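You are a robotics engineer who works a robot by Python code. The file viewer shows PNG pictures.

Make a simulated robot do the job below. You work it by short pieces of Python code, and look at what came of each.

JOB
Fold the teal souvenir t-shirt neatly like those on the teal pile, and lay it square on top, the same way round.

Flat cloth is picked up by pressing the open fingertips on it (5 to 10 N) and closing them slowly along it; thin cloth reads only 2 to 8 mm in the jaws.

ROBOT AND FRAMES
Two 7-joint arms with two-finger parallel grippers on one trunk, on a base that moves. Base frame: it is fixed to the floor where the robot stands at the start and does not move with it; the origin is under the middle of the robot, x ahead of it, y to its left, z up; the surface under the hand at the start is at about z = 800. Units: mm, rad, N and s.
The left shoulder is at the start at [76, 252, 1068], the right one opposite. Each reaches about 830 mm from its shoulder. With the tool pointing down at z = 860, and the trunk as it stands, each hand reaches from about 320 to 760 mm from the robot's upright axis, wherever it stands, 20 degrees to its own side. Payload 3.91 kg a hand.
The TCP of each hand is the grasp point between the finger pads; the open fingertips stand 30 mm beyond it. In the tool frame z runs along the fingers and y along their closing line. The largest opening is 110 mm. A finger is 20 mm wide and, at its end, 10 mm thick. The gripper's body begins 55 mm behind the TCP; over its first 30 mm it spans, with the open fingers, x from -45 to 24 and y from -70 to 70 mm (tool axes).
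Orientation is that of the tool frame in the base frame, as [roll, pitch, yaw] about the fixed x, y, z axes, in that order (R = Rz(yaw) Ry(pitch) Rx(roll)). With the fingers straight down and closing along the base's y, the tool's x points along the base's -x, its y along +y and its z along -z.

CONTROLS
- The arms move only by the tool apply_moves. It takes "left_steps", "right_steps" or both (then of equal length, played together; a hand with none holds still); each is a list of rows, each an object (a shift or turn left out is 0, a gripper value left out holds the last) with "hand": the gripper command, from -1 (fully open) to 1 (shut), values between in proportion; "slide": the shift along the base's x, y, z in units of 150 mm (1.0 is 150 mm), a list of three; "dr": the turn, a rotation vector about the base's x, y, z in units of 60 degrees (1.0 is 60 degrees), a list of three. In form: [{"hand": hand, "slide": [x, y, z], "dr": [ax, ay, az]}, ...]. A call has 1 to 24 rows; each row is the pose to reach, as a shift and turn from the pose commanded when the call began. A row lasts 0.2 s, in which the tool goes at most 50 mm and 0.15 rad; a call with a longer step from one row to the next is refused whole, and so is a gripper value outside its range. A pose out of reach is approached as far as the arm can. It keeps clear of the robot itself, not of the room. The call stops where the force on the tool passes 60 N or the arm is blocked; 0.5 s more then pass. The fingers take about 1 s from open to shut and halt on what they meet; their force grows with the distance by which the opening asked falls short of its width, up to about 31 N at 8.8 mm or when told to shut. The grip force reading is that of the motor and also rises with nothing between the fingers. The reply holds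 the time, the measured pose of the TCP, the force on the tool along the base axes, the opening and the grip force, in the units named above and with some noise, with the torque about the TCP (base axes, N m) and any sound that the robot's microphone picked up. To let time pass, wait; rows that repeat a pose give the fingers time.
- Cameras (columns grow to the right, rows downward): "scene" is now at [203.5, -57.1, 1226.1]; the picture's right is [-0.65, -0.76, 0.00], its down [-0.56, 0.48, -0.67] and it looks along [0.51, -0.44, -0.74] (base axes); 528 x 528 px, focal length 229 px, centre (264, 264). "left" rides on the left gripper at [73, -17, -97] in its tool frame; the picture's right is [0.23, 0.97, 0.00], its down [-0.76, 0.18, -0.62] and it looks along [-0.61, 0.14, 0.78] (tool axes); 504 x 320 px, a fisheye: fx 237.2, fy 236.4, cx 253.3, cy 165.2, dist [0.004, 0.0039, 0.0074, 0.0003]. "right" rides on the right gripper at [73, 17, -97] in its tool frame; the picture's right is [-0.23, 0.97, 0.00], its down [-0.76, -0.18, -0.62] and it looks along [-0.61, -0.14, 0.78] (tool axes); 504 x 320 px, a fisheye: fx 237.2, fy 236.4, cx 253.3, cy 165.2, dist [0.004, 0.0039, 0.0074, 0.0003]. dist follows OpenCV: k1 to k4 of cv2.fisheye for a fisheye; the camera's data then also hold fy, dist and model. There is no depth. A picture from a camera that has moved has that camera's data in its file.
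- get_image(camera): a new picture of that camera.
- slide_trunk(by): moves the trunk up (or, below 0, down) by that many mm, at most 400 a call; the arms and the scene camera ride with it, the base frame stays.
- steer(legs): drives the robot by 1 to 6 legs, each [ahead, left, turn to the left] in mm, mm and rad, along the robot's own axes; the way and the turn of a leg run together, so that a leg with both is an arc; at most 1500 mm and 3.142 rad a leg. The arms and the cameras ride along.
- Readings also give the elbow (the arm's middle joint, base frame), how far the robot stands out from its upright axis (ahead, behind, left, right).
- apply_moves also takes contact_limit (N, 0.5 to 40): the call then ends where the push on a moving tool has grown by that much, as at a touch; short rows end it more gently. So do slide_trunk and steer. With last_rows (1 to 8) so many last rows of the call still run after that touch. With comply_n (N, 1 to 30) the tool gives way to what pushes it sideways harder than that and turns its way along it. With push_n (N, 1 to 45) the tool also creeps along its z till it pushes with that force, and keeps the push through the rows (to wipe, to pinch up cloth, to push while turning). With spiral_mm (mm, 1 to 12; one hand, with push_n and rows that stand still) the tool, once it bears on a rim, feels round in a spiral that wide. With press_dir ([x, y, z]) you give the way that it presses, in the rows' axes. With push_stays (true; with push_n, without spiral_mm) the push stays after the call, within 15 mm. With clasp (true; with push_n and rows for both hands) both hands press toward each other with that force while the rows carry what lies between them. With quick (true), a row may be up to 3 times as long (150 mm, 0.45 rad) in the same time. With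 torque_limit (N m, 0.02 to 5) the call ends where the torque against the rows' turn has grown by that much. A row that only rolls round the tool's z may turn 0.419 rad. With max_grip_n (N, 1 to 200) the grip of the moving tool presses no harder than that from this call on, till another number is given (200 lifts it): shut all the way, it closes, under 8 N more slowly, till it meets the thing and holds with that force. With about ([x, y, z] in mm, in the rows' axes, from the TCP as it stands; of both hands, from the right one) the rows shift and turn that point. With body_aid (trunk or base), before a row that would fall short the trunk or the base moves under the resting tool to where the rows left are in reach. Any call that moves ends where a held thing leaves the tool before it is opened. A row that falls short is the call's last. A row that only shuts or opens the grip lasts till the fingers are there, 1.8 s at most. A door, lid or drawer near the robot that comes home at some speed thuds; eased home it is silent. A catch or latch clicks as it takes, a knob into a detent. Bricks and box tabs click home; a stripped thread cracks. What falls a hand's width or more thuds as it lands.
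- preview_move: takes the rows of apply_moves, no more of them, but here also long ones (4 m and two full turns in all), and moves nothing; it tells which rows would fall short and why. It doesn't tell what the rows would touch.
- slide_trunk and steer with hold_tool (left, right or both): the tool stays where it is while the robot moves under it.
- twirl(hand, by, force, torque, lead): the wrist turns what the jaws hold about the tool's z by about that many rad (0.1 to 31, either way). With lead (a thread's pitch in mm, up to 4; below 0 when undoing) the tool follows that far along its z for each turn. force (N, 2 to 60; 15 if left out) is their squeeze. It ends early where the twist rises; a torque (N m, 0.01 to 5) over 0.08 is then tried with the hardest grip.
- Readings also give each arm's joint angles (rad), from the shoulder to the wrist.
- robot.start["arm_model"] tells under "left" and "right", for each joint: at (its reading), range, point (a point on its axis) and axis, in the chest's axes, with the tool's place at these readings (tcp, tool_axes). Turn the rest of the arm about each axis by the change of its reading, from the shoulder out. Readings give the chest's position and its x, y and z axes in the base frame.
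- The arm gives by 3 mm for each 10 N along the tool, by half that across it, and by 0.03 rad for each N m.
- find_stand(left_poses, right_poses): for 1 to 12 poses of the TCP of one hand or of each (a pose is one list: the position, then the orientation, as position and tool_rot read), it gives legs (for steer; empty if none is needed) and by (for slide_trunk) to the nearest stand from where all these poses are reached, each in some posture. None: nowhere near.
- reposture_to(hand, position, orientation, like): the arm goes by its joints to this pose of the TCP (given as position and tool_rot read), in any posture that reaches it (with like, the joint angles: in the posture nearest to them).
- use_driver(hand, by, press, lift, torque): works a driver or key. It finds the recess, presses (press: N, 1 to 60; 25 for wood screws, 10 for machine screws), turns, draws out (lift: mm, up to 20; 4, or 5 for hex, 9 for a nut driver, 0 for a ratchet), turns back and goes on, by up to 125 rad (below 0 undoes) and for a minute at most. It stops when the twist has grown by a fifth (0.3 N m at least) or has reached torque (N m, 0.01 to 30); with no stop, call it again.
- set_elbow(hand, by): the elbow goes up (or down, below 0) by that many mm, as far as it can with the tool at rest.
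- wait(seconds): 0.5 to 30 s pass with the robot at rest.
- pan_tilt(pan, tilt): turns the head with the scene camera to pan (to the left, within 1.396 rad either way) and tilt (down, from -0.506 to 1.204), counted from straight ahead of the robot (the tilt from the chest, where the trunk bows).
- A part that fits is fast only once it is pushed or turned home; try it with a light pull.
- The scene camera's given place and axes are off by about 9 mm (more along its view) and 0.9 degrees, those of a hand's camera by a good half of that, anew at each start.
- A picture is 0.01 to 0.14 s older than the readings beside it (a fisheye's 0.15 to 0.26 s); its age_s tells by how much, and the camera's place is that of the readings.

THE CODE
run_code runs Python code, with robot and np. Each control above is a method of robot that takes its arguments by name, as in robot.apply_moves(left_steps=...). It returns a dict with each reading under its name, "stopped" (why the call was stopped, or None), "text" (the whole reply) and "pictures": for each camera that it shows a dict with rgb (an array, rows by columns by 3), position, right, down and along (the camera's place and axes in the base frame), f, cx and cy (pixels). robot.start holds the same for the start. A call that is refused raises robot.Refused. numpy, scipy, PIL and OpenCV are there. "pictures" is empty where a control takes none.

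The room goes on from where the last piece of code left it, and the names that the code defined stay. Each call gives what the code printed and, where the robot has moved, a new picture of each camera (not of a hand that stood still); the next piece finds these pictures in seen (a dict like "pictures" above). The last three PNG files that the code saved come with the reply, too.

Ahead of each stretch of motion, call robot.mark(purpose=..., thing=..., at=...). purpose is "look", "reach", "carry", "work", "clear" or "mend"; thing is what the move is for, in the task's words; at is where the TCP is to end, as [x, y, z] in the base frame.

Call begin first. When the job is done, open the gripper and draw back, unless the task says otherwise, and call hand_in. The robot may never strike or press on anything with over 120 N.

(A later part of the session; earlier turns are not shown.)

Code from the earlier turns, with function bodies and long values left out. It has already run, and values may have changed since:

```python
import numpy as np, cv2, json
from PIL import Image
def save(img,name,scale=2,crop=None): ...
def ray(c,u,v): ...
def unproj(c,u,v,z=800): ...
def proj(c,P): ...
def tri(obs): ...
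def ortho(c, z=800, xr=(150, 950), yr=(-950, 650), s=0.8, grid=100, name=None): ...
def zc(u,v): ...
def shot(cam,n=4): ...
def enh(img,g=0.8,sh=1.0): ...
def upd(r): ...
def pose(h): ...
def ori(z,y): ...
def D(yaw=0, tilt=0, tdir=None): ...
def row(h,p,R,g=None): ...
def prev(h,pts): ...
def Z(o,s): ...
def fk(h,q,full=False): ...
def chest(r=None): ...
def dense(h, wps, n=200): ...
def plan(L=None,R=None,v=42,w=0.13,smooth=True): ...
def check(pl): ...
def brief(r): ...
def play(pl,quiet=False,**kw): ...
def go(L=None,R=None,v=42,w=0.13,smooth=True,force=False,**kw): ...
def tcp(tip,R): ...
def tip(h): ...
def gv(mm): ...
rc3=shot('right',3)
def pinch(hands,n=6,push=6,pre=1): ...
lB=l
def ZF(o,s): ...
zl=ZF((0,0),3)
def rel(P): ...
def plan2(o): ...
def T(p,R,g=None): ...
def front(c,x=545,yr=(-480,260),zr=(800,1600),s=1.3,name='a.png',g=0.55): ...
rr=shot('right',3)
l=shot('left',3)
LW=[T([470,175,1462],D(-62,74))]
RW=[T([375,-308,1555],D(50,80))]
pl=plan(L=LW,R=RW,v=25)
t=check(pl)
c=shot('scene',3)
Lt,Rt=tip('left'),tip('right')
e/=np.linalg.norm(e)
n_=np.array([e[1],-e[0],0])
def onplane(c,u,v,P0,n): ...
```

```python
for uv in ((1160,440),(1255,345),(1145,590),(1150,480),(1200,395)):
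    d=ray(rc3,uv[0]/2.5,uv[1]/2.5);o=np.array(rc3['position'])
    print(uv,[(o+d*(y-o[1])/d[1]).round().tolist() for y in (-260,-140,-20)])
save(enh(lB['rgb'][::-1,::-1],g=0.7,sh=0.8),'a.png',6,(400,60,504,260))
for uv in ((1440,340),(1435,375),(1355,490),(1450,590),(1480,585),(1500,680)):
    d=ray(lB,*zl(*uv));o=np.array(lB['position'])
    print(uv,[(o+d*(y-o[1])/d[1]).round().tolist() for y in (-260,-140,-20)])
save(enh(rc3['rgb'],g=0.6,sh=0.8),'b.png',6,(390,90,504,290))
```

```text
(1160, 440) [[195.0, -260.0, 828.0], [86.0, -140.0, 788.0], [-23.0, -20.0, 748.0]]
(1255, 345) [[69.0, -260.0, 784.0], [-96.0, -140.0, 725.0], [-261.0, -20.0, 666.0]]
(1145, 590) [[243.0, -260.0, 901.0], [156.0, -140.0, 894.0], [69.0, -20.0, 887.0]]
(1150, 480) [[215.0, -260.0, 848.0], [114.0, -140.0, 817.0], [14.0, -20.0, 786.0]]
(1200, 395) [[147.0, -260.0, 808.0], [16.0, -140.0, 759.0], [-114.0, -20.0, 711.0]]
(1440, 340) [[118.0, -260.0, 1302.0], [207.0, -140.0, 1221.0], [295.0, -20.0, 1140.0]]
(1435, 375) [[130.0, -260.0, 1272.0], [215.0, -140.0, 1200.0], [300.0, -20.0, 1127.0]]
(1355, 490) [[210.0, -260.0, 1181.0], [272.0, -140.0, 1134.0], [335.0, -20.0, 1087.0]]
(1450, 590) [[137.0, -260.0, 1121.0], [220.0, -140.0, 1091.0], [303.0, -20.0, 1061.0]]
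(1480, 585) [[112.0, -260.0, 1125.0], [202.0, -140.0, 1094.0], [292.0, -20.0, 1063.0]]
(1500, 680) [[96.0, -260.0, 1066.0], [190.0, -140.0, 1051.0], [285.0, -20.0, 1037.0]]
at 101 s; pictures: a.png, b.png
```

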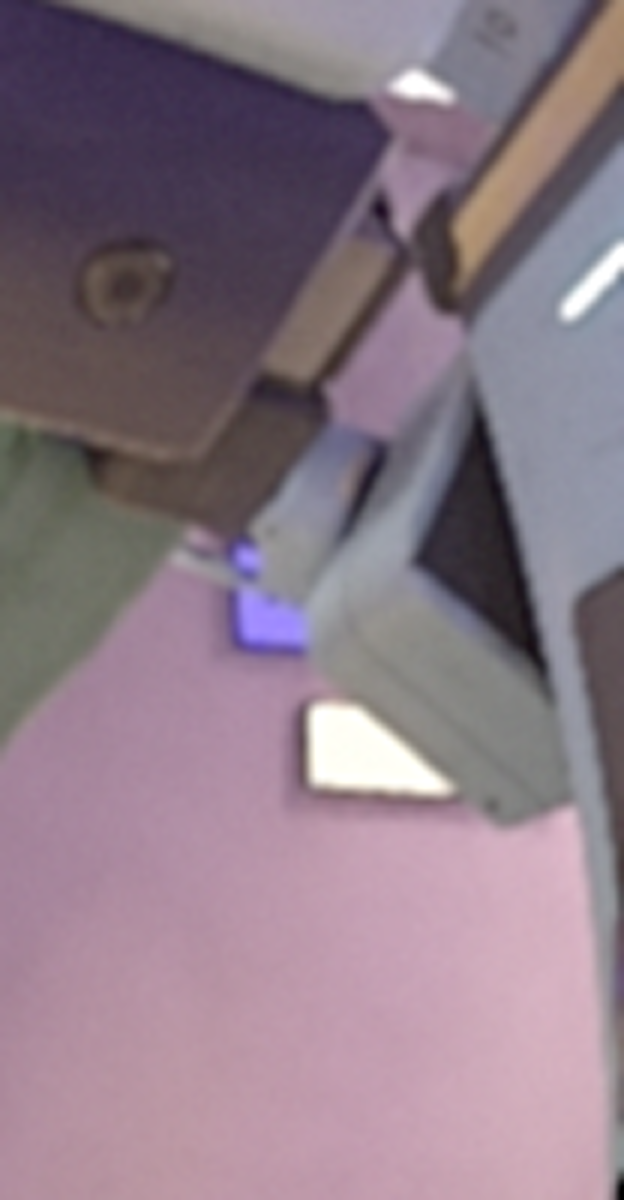

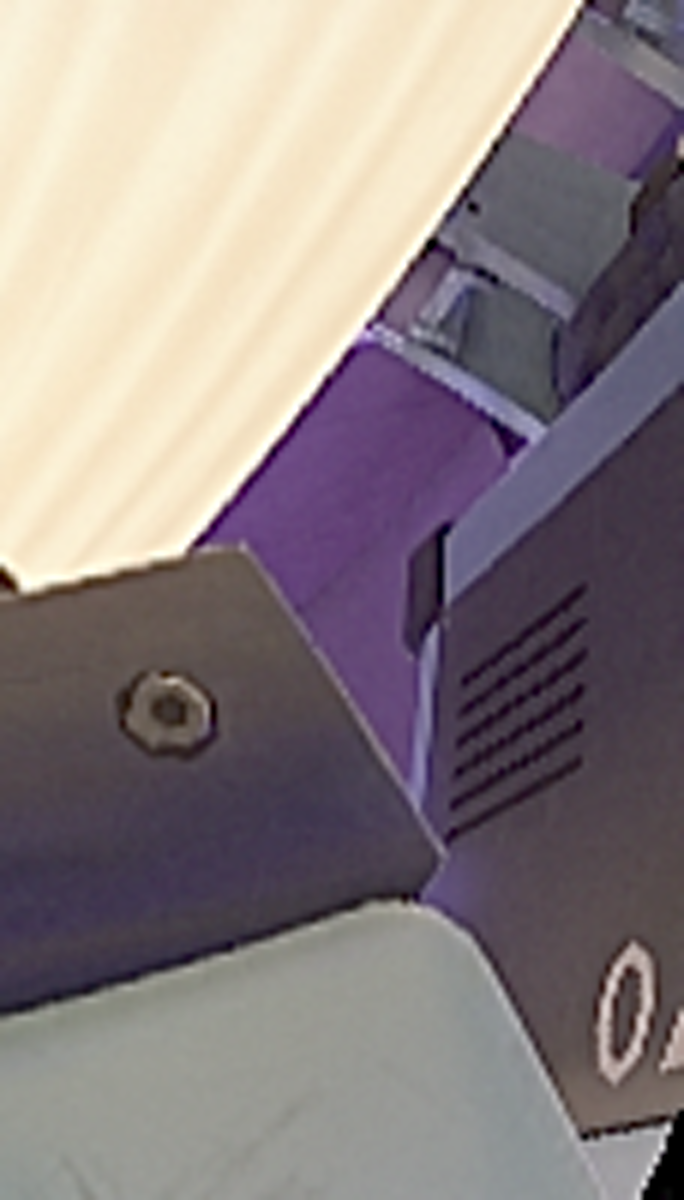

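```python
az=np.radians(16);u_=np.array([np.cos(az),-np.sin(az),0]);e_=np.array([np.sin(az),np.cos(az),0]);up=np.array([0,0,1.])
Pb=np.array([272,-40,800.])
L0=Pb+313*e_+577*up;R0=L0-492*e_+93*up
print(L0,R0)
LW=[T(L0+35*up,D(-68,72))];RW=[T(R0+35*up,D(55,80))]
pl=plan(L=LW,R=RW,v=20);t=check(pl);print(t)
if 'every row' in t:
    r=play(pl);upd(robot.wait(seconds=1.0))
    r=upd(robot.pan_tilt(pan=0.0,tilt=0.75))
    c=shot('scene',2);save(enh(c['rgb'],g=0.6,sh=0.6),'a.png',2)
```

```text
[ 358.27449237  260.87491083 1377.        ] [ 222.66091331 -212.06584357 1470.        ]
10 rows: right hand would fall short: row 10 (row 10: the arm would meet the robot's body; short by 15.0 mm and 0.0 rad; the last pose is in reach with the trunk moved by -150.0 mm; with body_aid the robot looks for a place from which the rows are in reach)
at 101 s; pictures: scene
```

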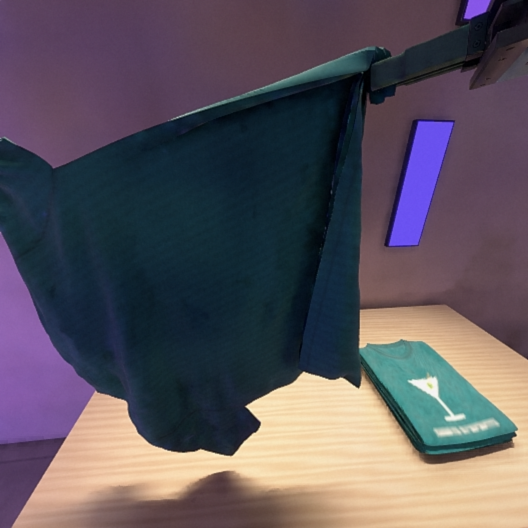

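```python
az=np.radians(14);u_=np.array([np.cos(az),-np.sin(az),0]);e_=np.array([np.sin(az),np.cos(az),0])
Pb=np.array([282,-60,800.])
L0=Pb+313*e_+577*up;R0=L0-492*e_+93*up
print(L0,R0)
LW=[T(L0+35*up,D(-68,72))];RW=[T(R0+35*up,D(68,80))]
LW2=[T(L0+30*u_-5*up,D(-68,72)),T(L0+235*u_-195*up,D(-68,62))];RW2=[T(R0+30*u_-5*up,D(68,80)),T(R0+235*u_-195*up,D(48,72))]
t=check(plan(L=LW+LW2,R=RW+RW2,v=25));print(t)
if 'every row' in t:
    r=play(plan(L=LW,R=RW,v=20));upd(robot.wait(seconds=1.0))
    c=shot('scene',2);save(enh(c['rgb'],g=0.6,sh=0.6),'a.png',2)
```

```text
[ 357.72155332  243.70256232 1377.        ] [ 238.69598069 -233.682935   1470.        ]
20 rows: every row is in reach
t 103.4 stopped: None chest [-14.8, -140.6, 1260.8] ["left joints allow a turn about the tool's z of: [2.793, -3.665]", "right joints allow a turn about the tool's z of: [3.142, -3.491]"]
left: p=[346.9, 269.9, 1421.3] z=[ 0.36 -0.88 -0.31] y=[0.93 0.38 0.01] F=[0.3, -2.1, -0.3] gap=2.7 gf=24.2 q=[1.09, 1.35, -0.05, 1.65, 2.42, -1.52, -0.56] el=[86.0, 435.0, 1239.0]
right: p=[227.9, -261.3, 1510.4] z=[ 0.36  0.92 -0.17] y=[-0.93  0.37  0.  ] F=[0.6, 4.1, -0.6] gap=5.0 gf=31.5 q=[-0.66, 1.97, 1.91, 2.26, 2.22, -0.71, 0.33] el=[107.0, -688.0, 1374.0]
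at 107 s; pictures: scene, right, left, a.png
```

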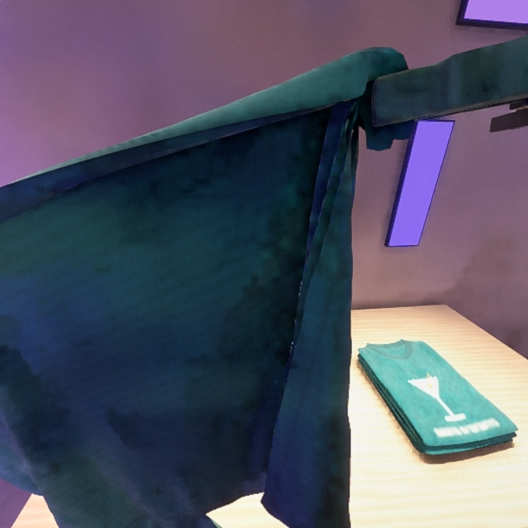

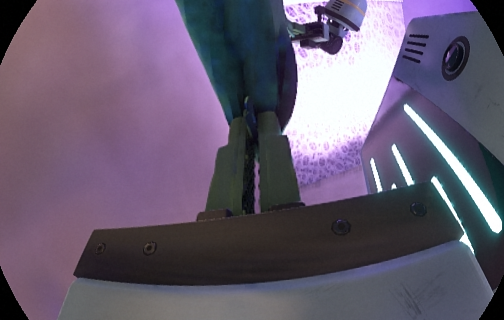

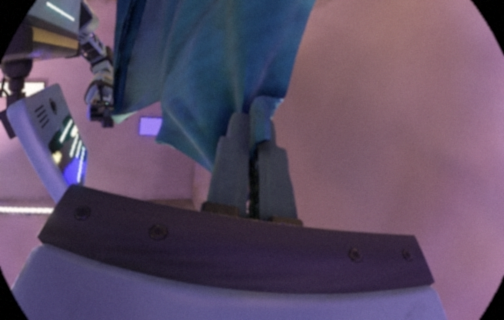

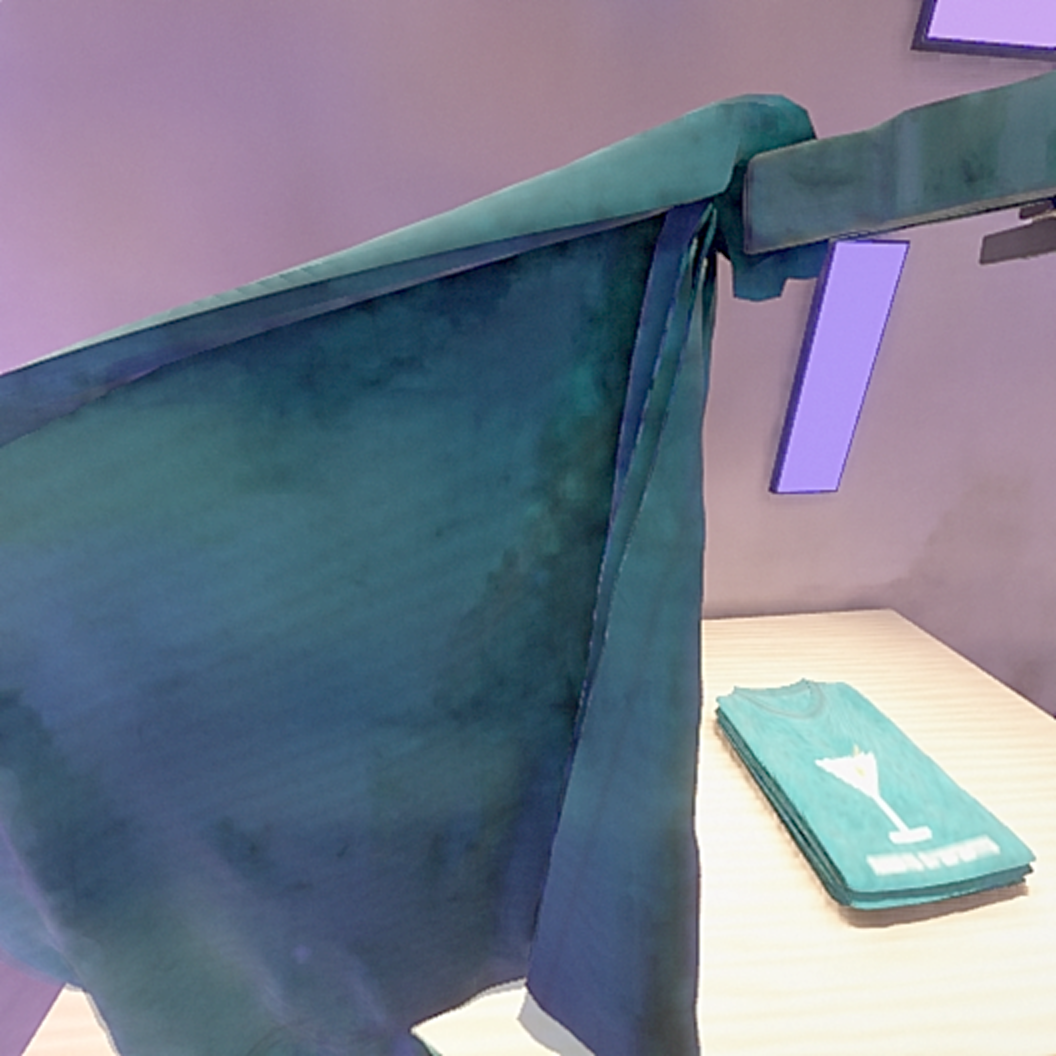

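```python
r=upd(robot.pan_tilt(pan=0.05,tilt=0.8))
LW2=[T(L0+45*u_-5*up,D(-68,72)),T(L0+230*u_-185*up,D(-68,62))];RW2=[T(R0+45*u_-5*up,D(66,80)),T(R0+230*u_-185*up,D(48,72))]
robot.mark(purpose='work',thing='teal t-shirt: lay it out face down',at=LW2[-1][0].tolist())
r=go(L=LW2,R=RW2,v=24)
c=shot('scene',3);save(enh(c['rgb'],g=0.6,sh=0.6),'a.png',2.4,(0,0,528,420))
```

```text
t 111.6 stopped: None chest [-15.3, -140.5, 1260.7] ["left joints allow a turn about the tool's z of: [1.92, -4.014]", "right joints allow a turn about the tool's z of: [2.443, -6.283]"]
left: p=[570.5, 212.9, 1206.1] z=[ 0.32 -0.82 -0.47] y=[ 0.93  0.37 -0.01] F=[0.2, -1.0, 0.0] gap=2.7 gf=23.9 q=[1.22, 0.83, -0.48, 1.17, 1.89, -1.49, -0.97] el=[227.0, 346.0, 1172.0]
right: p=[442.1, -310.3, 1293.9] z=[ 0.63  0.71 -0.31] y=[-0.75  0.67 -0.  ] F=[0.5, 2.9, 0.2] gap=5.0 gf=30.5 q=[-0.83, 1.96, 1.2, 2.23, 1.41, -0.37, 0.48] el=[134.0, -690.0, 1337.0]
at 114 s; pictures: scene, right, left, a.png
```

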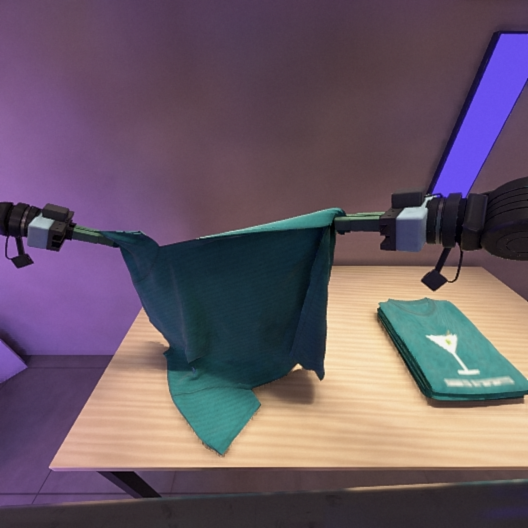

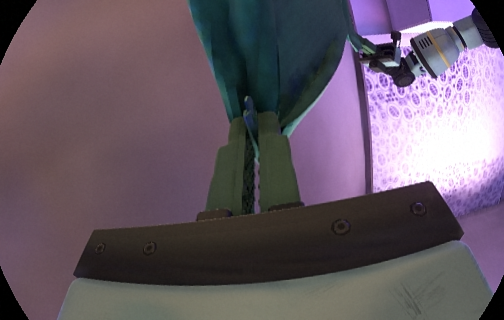

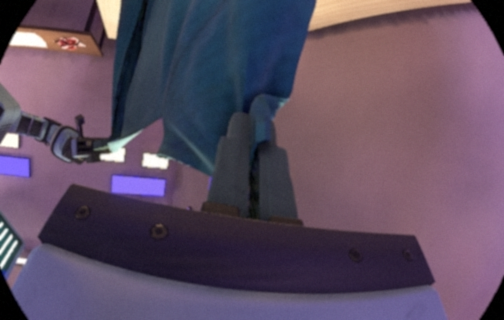

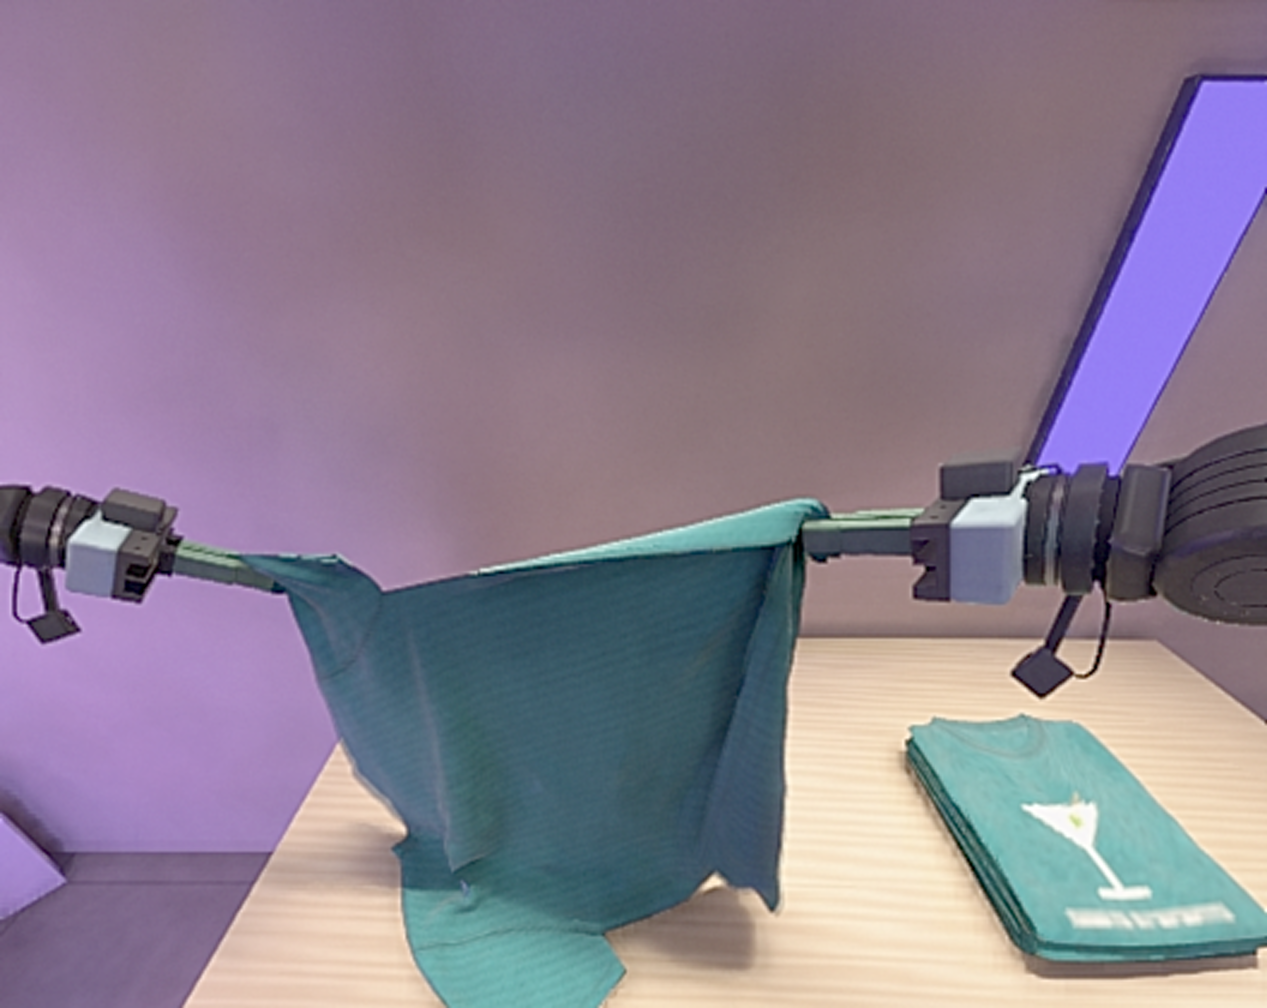

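```python
c=shot('scene',4);cJ=c
print({k:v for k,v in c.items() if k!='rgb'})
ortho(dict(c,rgb=enh(c['rgb'],g=0.7,sh=0.6)),z=803,xr=(200,800),yr=(-600,350),s=1.3,grid=50,name='a.png')
print(tip('left'),tip('right'))
```

```text
{'position': array([ 110.3, -144.7, 1450. ]), 'right': array([-0.0438, -0.999 ,  0.    ]), 'down': array([-0.5838,  0.0256, -0.8115]), 'along': array([ 0.8107, -0.0355, -0.5844]), 'f': 229.4, 'cx': 264.0, 'cy': 264.0, 'age_s': 0.033}
[ 580.17973536  188.27448588 1191.96186796] [ 461.12368119 -288.99440955 1284.72550438]
at 115 s; pictures: a.png
```

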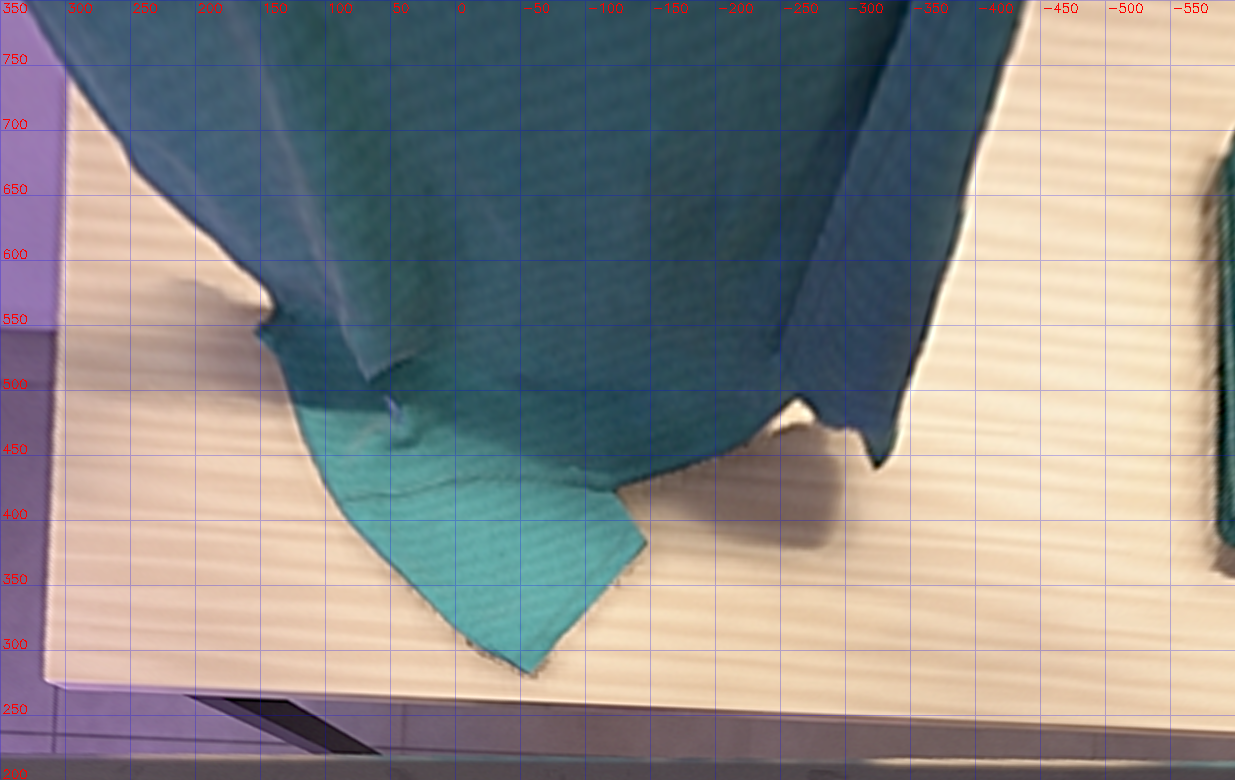

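```python
LW=[T([522,135,1255],D(-68,66)),T([468,72,1312],D(-66,70))];RW=[T([463,-355,1263],D(52,70)),T([462,-424,1238],D(55,68))]
r=go(L=LW,R=RW,v=22);upd(robot.wait(seconds=1.0))
c=shot('scene',3);save(enh(c['rgb'],g=0.6,sh=0.6),'a.png',3.5,(90,160,440,490))
```

```text
t 117.4 stopped: None chest [-15.4, -140.3, 1261.0] ["left joints allow a turn about the tool's z of: [2.618, -3.491]", "right joints allow a turn about the tool's z of: [4.014, -2.269]"]
left: p=[456.6, 98.3, 1322.1] z=[ 0.38 -0.86 -0.34] y=[0.92 0.4  0.  ] F=[0.4, -1.5, -0.9] gap=2.7 gf=24.1 q=[1.15, 0.97, -0.39, 1.87, 1.93, -1.19, -0.37] el=[189.0, 379.0, 1179.0]
right: p=[446.4, -446.3, 1249.3] z=[ 0.53  0.76 -0.38] y=[-0.82  0.58  0.  ] F=[0.4, 3.9, 0.5] gap=5.0 gf=31.2 q=[-0.9, 1.69, 1.18, 1.99, 2.38, -0.65, -0.75] el=[67.0, -719.0, 1284.0]
at 120 s; pictures: scene, right, left, a.png
```

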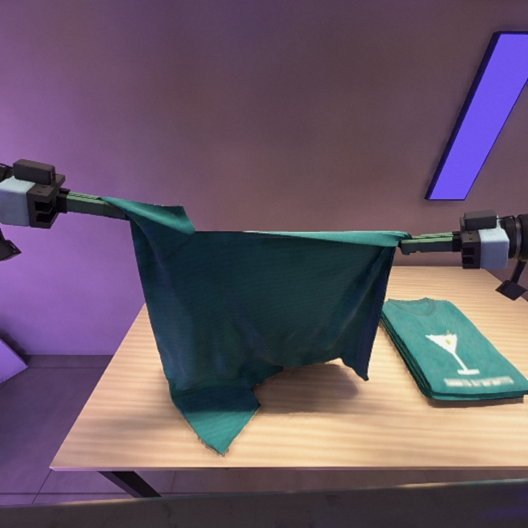

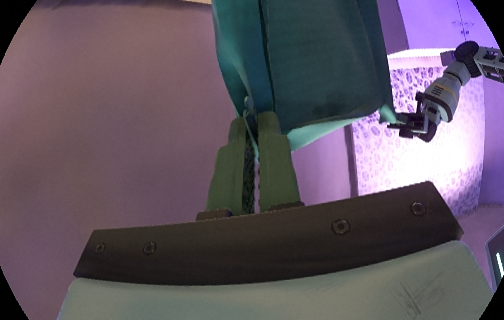

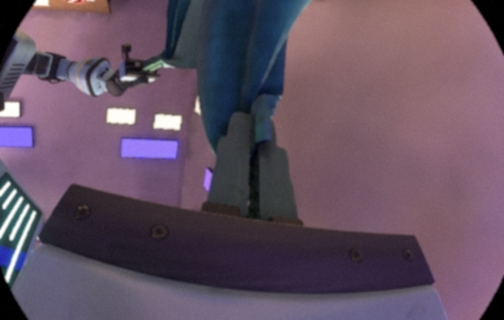

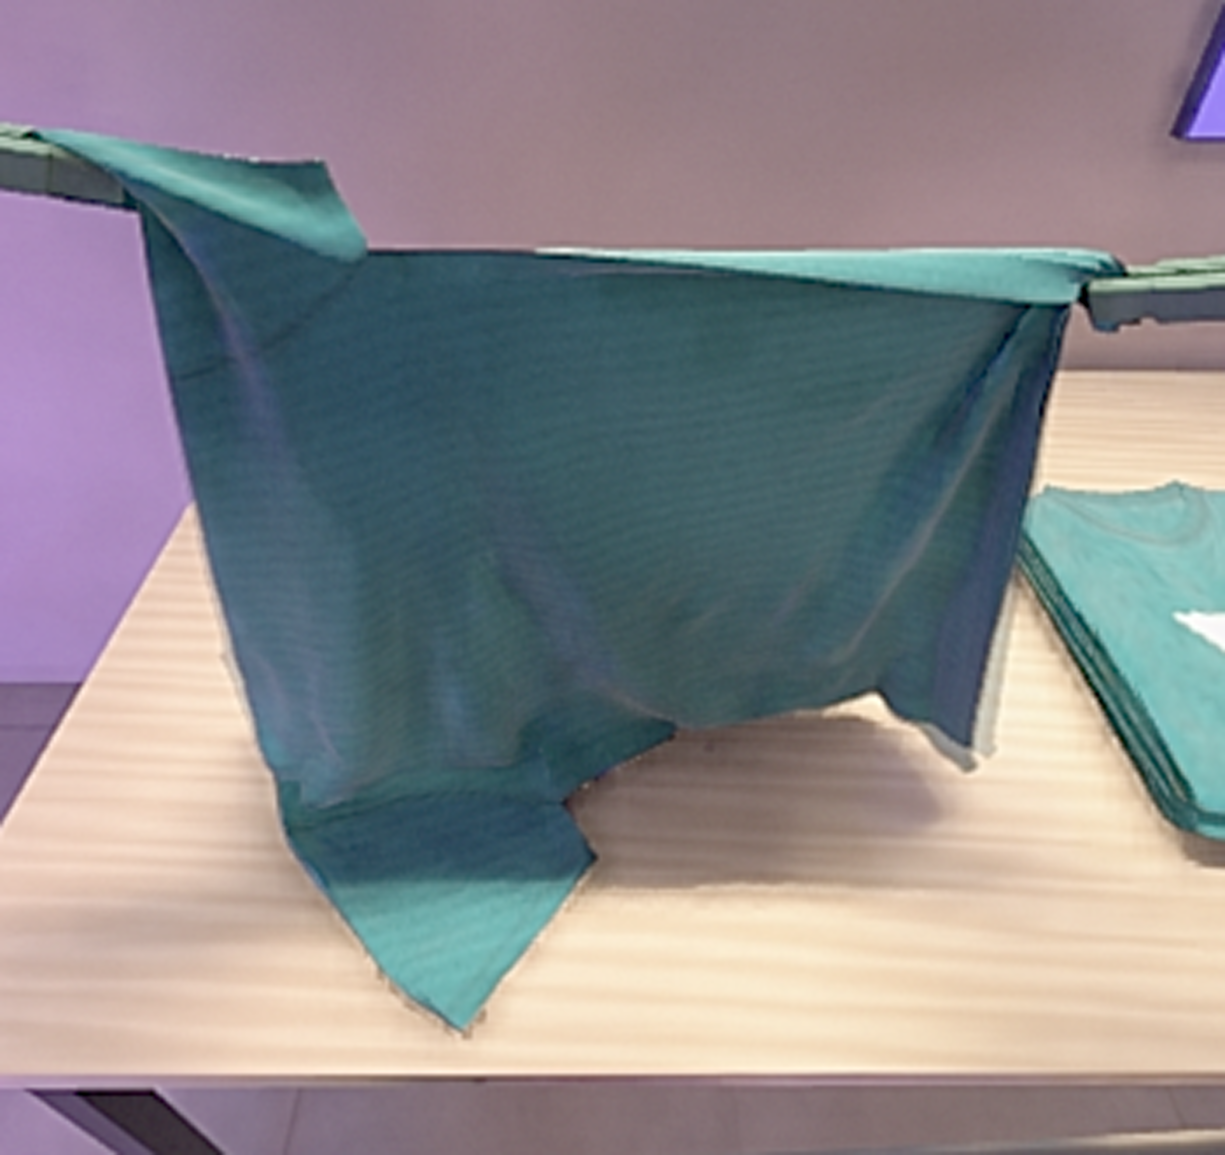

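```python
LW=[T([535,80,1265],D(-66,68)),T([636,124,1160],D(-62,58))];RW=[T([528,-418,1190],D(52,65)),T([560,-372,1160],D(45,62))]
r=go(L=LW,R=RW,v=22)
c=shot('scene',3);save(enh(c['rgb'],g=0.6,sh=0.6),'a.png',3.5,(70,190,440,490))
```

```text
t 123.5 stopped: None chest [-15.6, -140.3, 1261.0] ["left joints allow a turn about the tool's z of: [2.094, -3.84]", "right joints allow a turn about the tool's z of: [4.014, -2.793]"]
left: p=[624.4, 147.3, 1176.4] z=[ 0.4  -0.75 -0.53] y=[0.88 0.47 0.  ] F=[0.1, -1.4, -0.3] gap=2.7 gf=24.2 q=[1.27, 0.69, -0.62, 1.13, 1.73, -1.31, -0.86] el=[259.0, 310.0, 1170.0]
right: p=[540.8, -391.3, 1174.1] z=[ 0.63  0.62 -0.47] y=[-0.71  0.71  0.  ] F=[0.5, 2.6, 0.7] gap=5.0 gf=30.8 q=[-0.87, 2.1, 0.84, 1.84, 2.27, -0.23, -0.53] el=[170.0, -669.0, 1343.0]
at 124 s; pictures: scene, right, left, a.png
```

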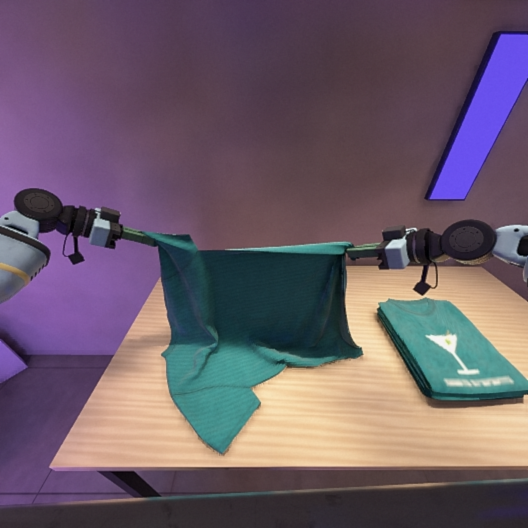

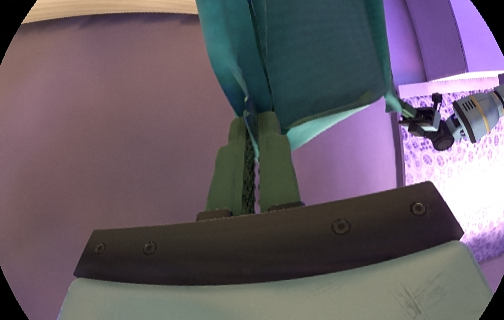

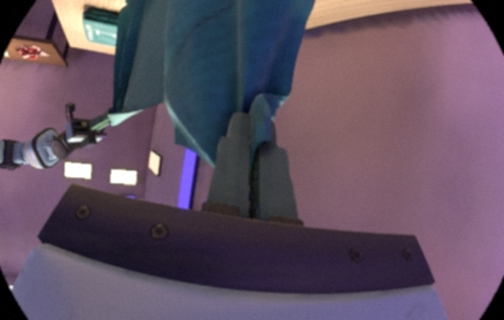

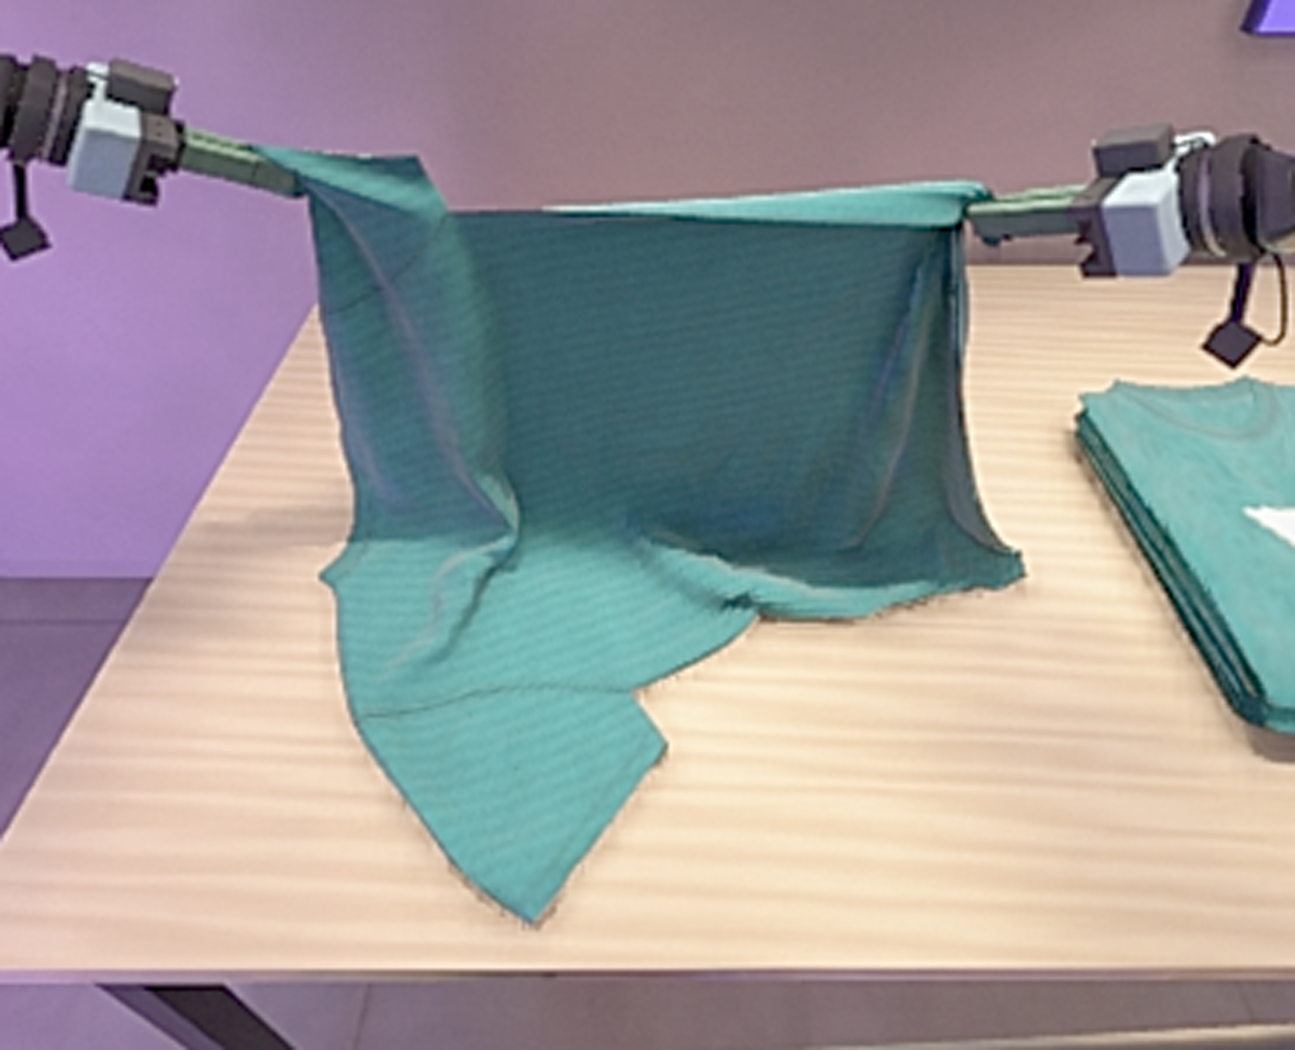

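```python
cK=shot('scene',4)
ortho(dict(cK,rgb=enh(cK['rgb'],g=0.7,sh=0.6)),z=803,xr=(200,800),yr=(-600,350),s=1.3,grid=50,name='a.png')
robot.mark(purpose='work',thing='teal t-shirt: lay it out face down',at=pose('left')[0].tolist())
r=upd(robot.slide_trunk(by=-190,hold_tool='both'));brief(r);print(r['chest axes'],r['head pan, tilt'])
```

```text
t 127.6 stopped: None chest [60.4, -140.5, 1070.3] []
left: p=[624.5, 147.5, 1177.4] z=[ 0.4  -0.75 -0.53] y=[0.88 0.48 0.  ] F=[0.0, -1.5, -0.1] gap=2.7 gf=24.5 q=[2.01, 0.73, -0.52, 1.29, 1.72, -1.58, -0.48] el=[338.0, 322.0, 1053.0]
right: p=[540.9, -391.5, 1175.0] z=[ 0.63  0.63 -0.47] y=[-0.71  0.71 -0.  ] F=[0.6, 2.5, 0.7] gap=5.0 gf=31.5 q=[0.11, 2.05, 0.83, 1.92, 2.26, -0.63, -0.2] el=[169.0, -678.0, 1206.0]
[[0.8443, -0.0025, -0.5359], [0.0029, 1.0, 0.0], [0.5359, -0.0015, 0.8443]] [-0.04, 0.625]
at 128 s; pictures: scene, a.png
```

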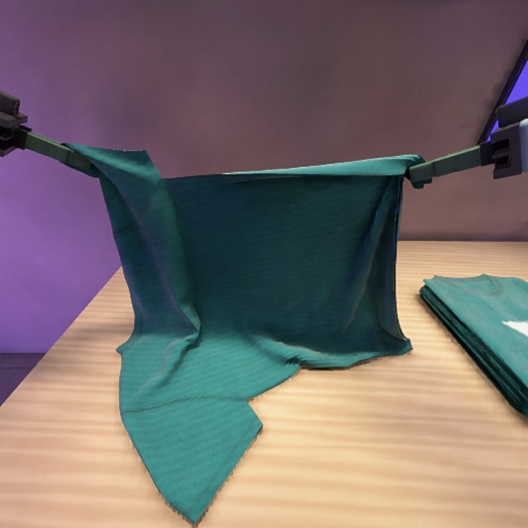

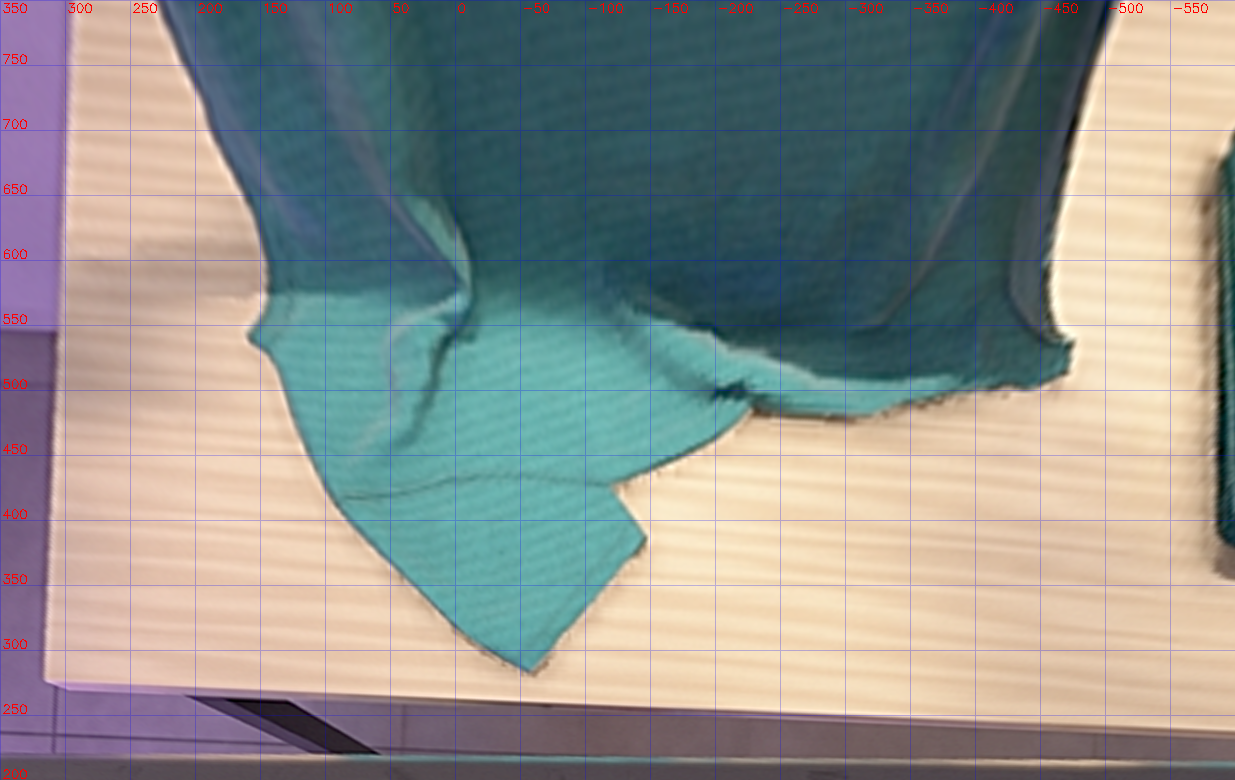

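```python
r=upd(robot.steer(legs=[[120,0,0]],hold_tool='both'));brief(r);print(r['robot x, y, heading'])
r=upd(robot.pan_tilt(pan=0.0,tilt=0.88));print(r['stopped'],r['head pan, tilt'],r['text'][-200:])
```

```text
t 131.2 stopped: None chest [180.2, -141.1, 1070.3] []
left: p=[625.4, 146.6, 1175.9] z=[ 0.4  -0.75 -0.53] y=[0.88 0.47 0.  ] F=[0.0, -1.3, -0.4] gap=2.7 gf=24.0 q=[1.82, 0.97, -0.35, 1.78, 1.88, -1.56, -0.22] el=[395.0, 378.0, 1024.0]
right: p=[540.6, -391.7, 1174.6] z=[ 0.63  0.62 -0.47] y=[-0.71  0.71 -0.  ] F=[0.7, 2.3, 0.5] gap=5.0 gf=30.8 q=[0.48, 1.77, 0.76, 2.27, 2.05, -0.83, 0.13] el=[224.0, -715.0, 1144.0]
[120.6, -135.2, -0.001]
None [0.0, 0.88] 03]
stands out: [540.0, 310.0, 600.0, 650.0]
chest position: [179.9, -141.0, 1070.4]
chest axes: [[0.8443, -0.0037, -0.5358], [0.0044, 1.0, 0.0], [0.5358, -0.0023, 0.8443]]
head pan, tilt: [0.0, 0.88]
at 133 s; pictures: scene
```

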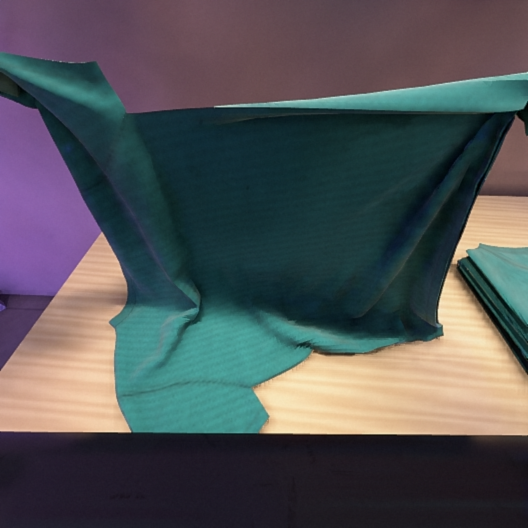

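```python
LW=[T([742,148,1040],D(-62,50)),T([800,78,972],D(-58,42))];RW=[T([622,-335,1102],D(40,56)),T([812,-415,905],D(22,38))]
pl=plan(L=LW,R=RW,v=24)
print([np.linalg.norm(a[0]+30*a[1].as_matrix()[:,2]-b[0]-30*b[1].as_matrix()[:,2]).round() for a,b in zip(pl['left'],pl['right'])])
r=go(L=LW,R=RW,v=24)
def look(name='a.png',z=803,xr=(230,1000),yr=(-620,330),s=1.25,n=4,cam='scene',g=0.7):
    c=shot(cam,n);ortho(dict(c,rgb=enh(c['rgb'],g=g,sh=0.6)),z=z,xr=xr,yr=yr,s=s,grid=50,name=name);return c
cL=look()
save(enh(cL['rgb'],g=0.6,sh=0.6),'b.png',3,(60,130,500,440))
```

```text
[np.float64(502.0), np.float64(502.0), np.float64(502.0), np.float64(502.0), np.float64(502.0), np.float64(502.0), np.float64(501.0), np.float64(501.0), np.float64(499.0), np.float64(497.0), np.float64(494.0), np.float64(493.0), np.float64(491.0), np.float64(490.0), np.float64(490.0), np.float64(490.0), np.float64(492.0), np.float64(494.0), np.float64(498.0)]
t 137.1 stopped: None chest [179.9, -141.1, 1070.9] ["left joints allow a turn about the tool's z of: [2.443, -3.491]", "right joints allow a turn about the tool's z of: [2.793, -3.316]"]
left: p=[789.4, 94.9, 993.8] z=[ 0.35 -0.57 -0.74] y=[ 0.85  0.53 -0.  ] F=[-0.1, -0.8, -0.2] gap=2.7 gf=23.8 q=[1.78, 0.64, -0.67, 1.35, 1.44, -1.49, -0.48] el=[468.0, 292.0, 985.0]
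right: p=[794.9, -422.0, 928.3] z=[ 0.57  0.23 -0.79] y=[-0.38  0.93 -0.  ] F=[0.3, 0.9, 0.9] gap=5.0 gf=31.0 q=[-0.44, 2.42, 0.74, 1.57, 1.8, -0.54, 0.34] el=[428.0, -599.0, 1182.0]
at 139 s; pictures: scene, right, left, a.png, b.png
```

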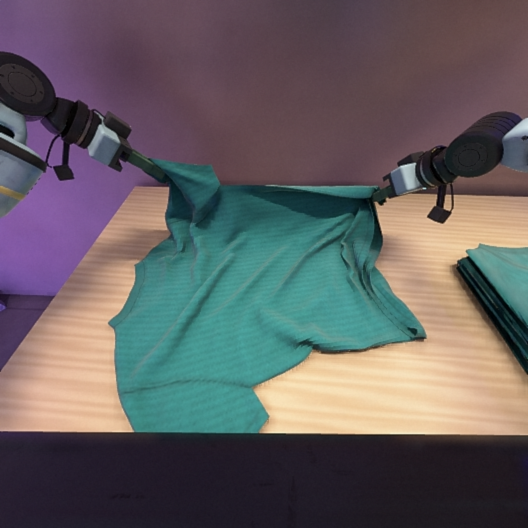

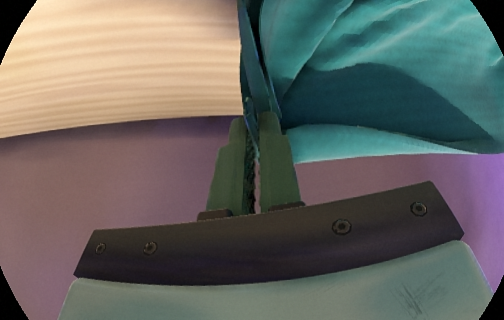

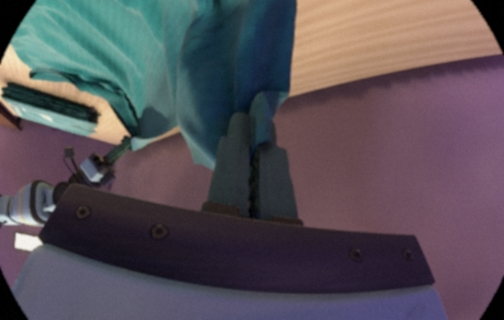

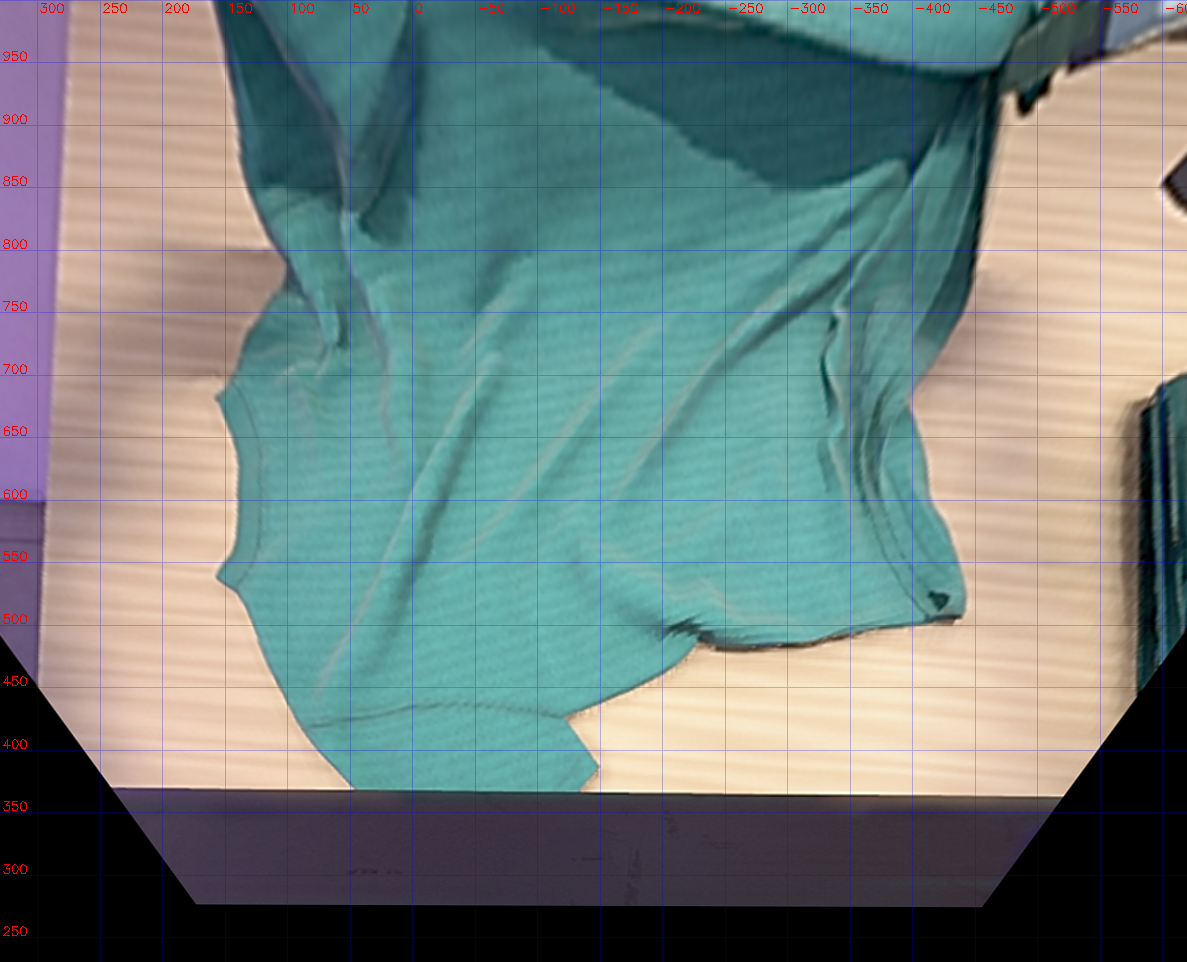

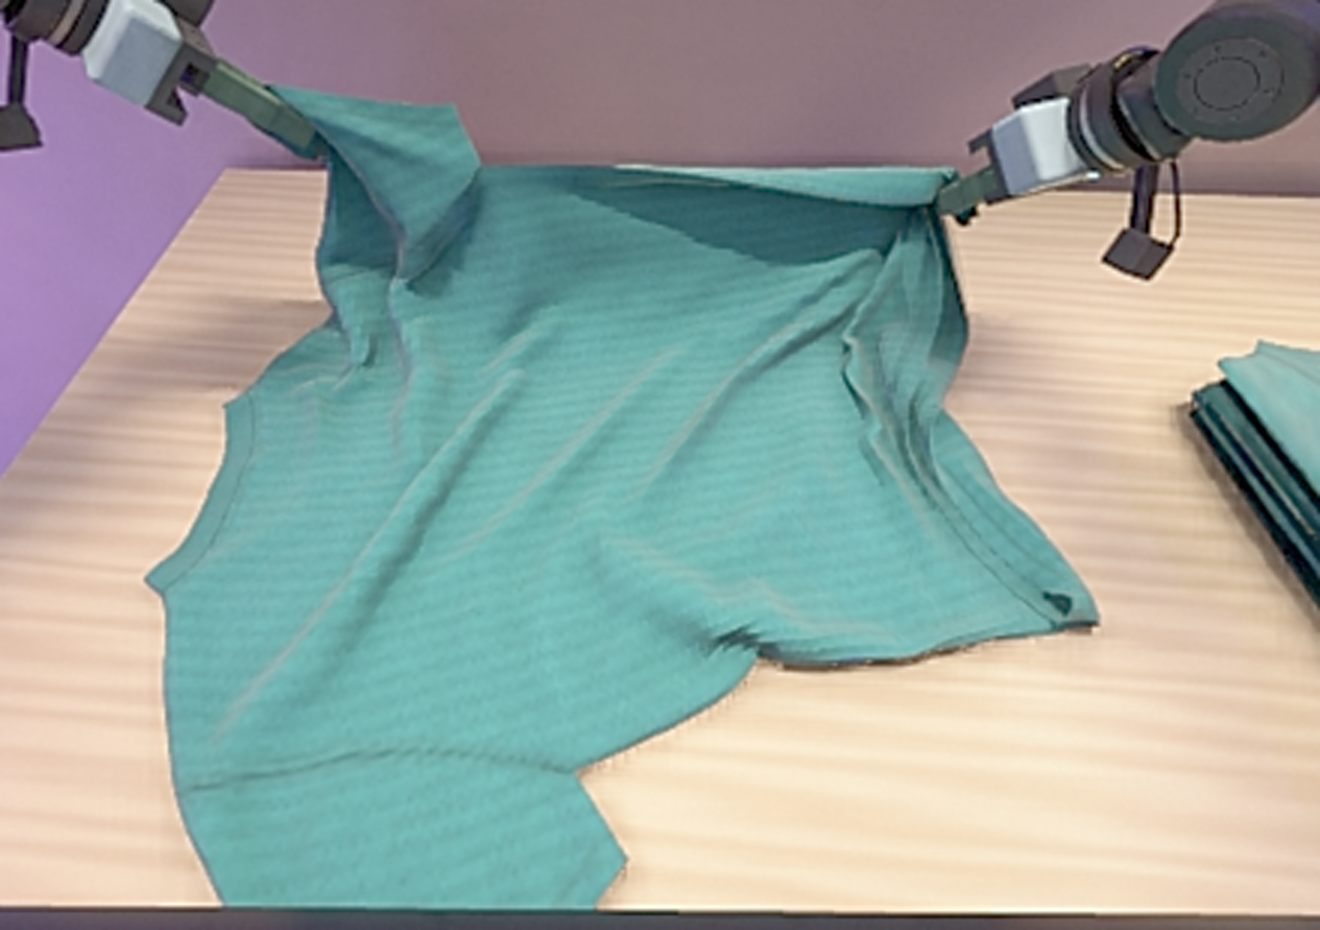

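```python
LW=[T([885,5,872],D(-52,38))];RW=[T([868,-478,838],D(20,32))]
r=go(L=LW,R=RW,v=18)
cM=look()
save(enh(cM['rgb'],g=0.6,sh=0.6),'b.png',3,(60,130,500,440))
rr=shot('right',3);save(enh(rr['rgb'][::-1,::-1],g=0.7,sh=0.7),'c.png',2.5)
```

```text
t 141.5 stopped: None chest [180.0, -141.0, 1070.4] ["left joints allow a turn about the tool's z of: [2.443, -3.665]", "right joints allow a turn about the tool's z of: [3.142, -2.967]"]
left: p=[872.8, 18.5, 895.7] z=[ 0.38 -0.49 -0.79] y=[0.79 0.61 0.  ] F=[-0.2, -0.5, 0.0] gap=2.7 gf=23.3 q=[1.82, 0.33, -0.82, 0.9, 1.25, -1.26, -0.55] el=[511.0, 196.0, 980.0]
right: p=[853.3, -484.1, 863.8] z=[ 0.5   0.18 -0.85] y=[-0.34  0.94 -0.  ] F=[-0.1, 0.7, 0.8] gap=5.0 gf=31.1 q=[-0.74, 2.48, 0.91, 1.1, 2.05, -0.68, -0.08] el=[469.0, -579.0, 1113.0]
at 142 s; pictures: scene, right, left, a.png, b.png, c.png
```

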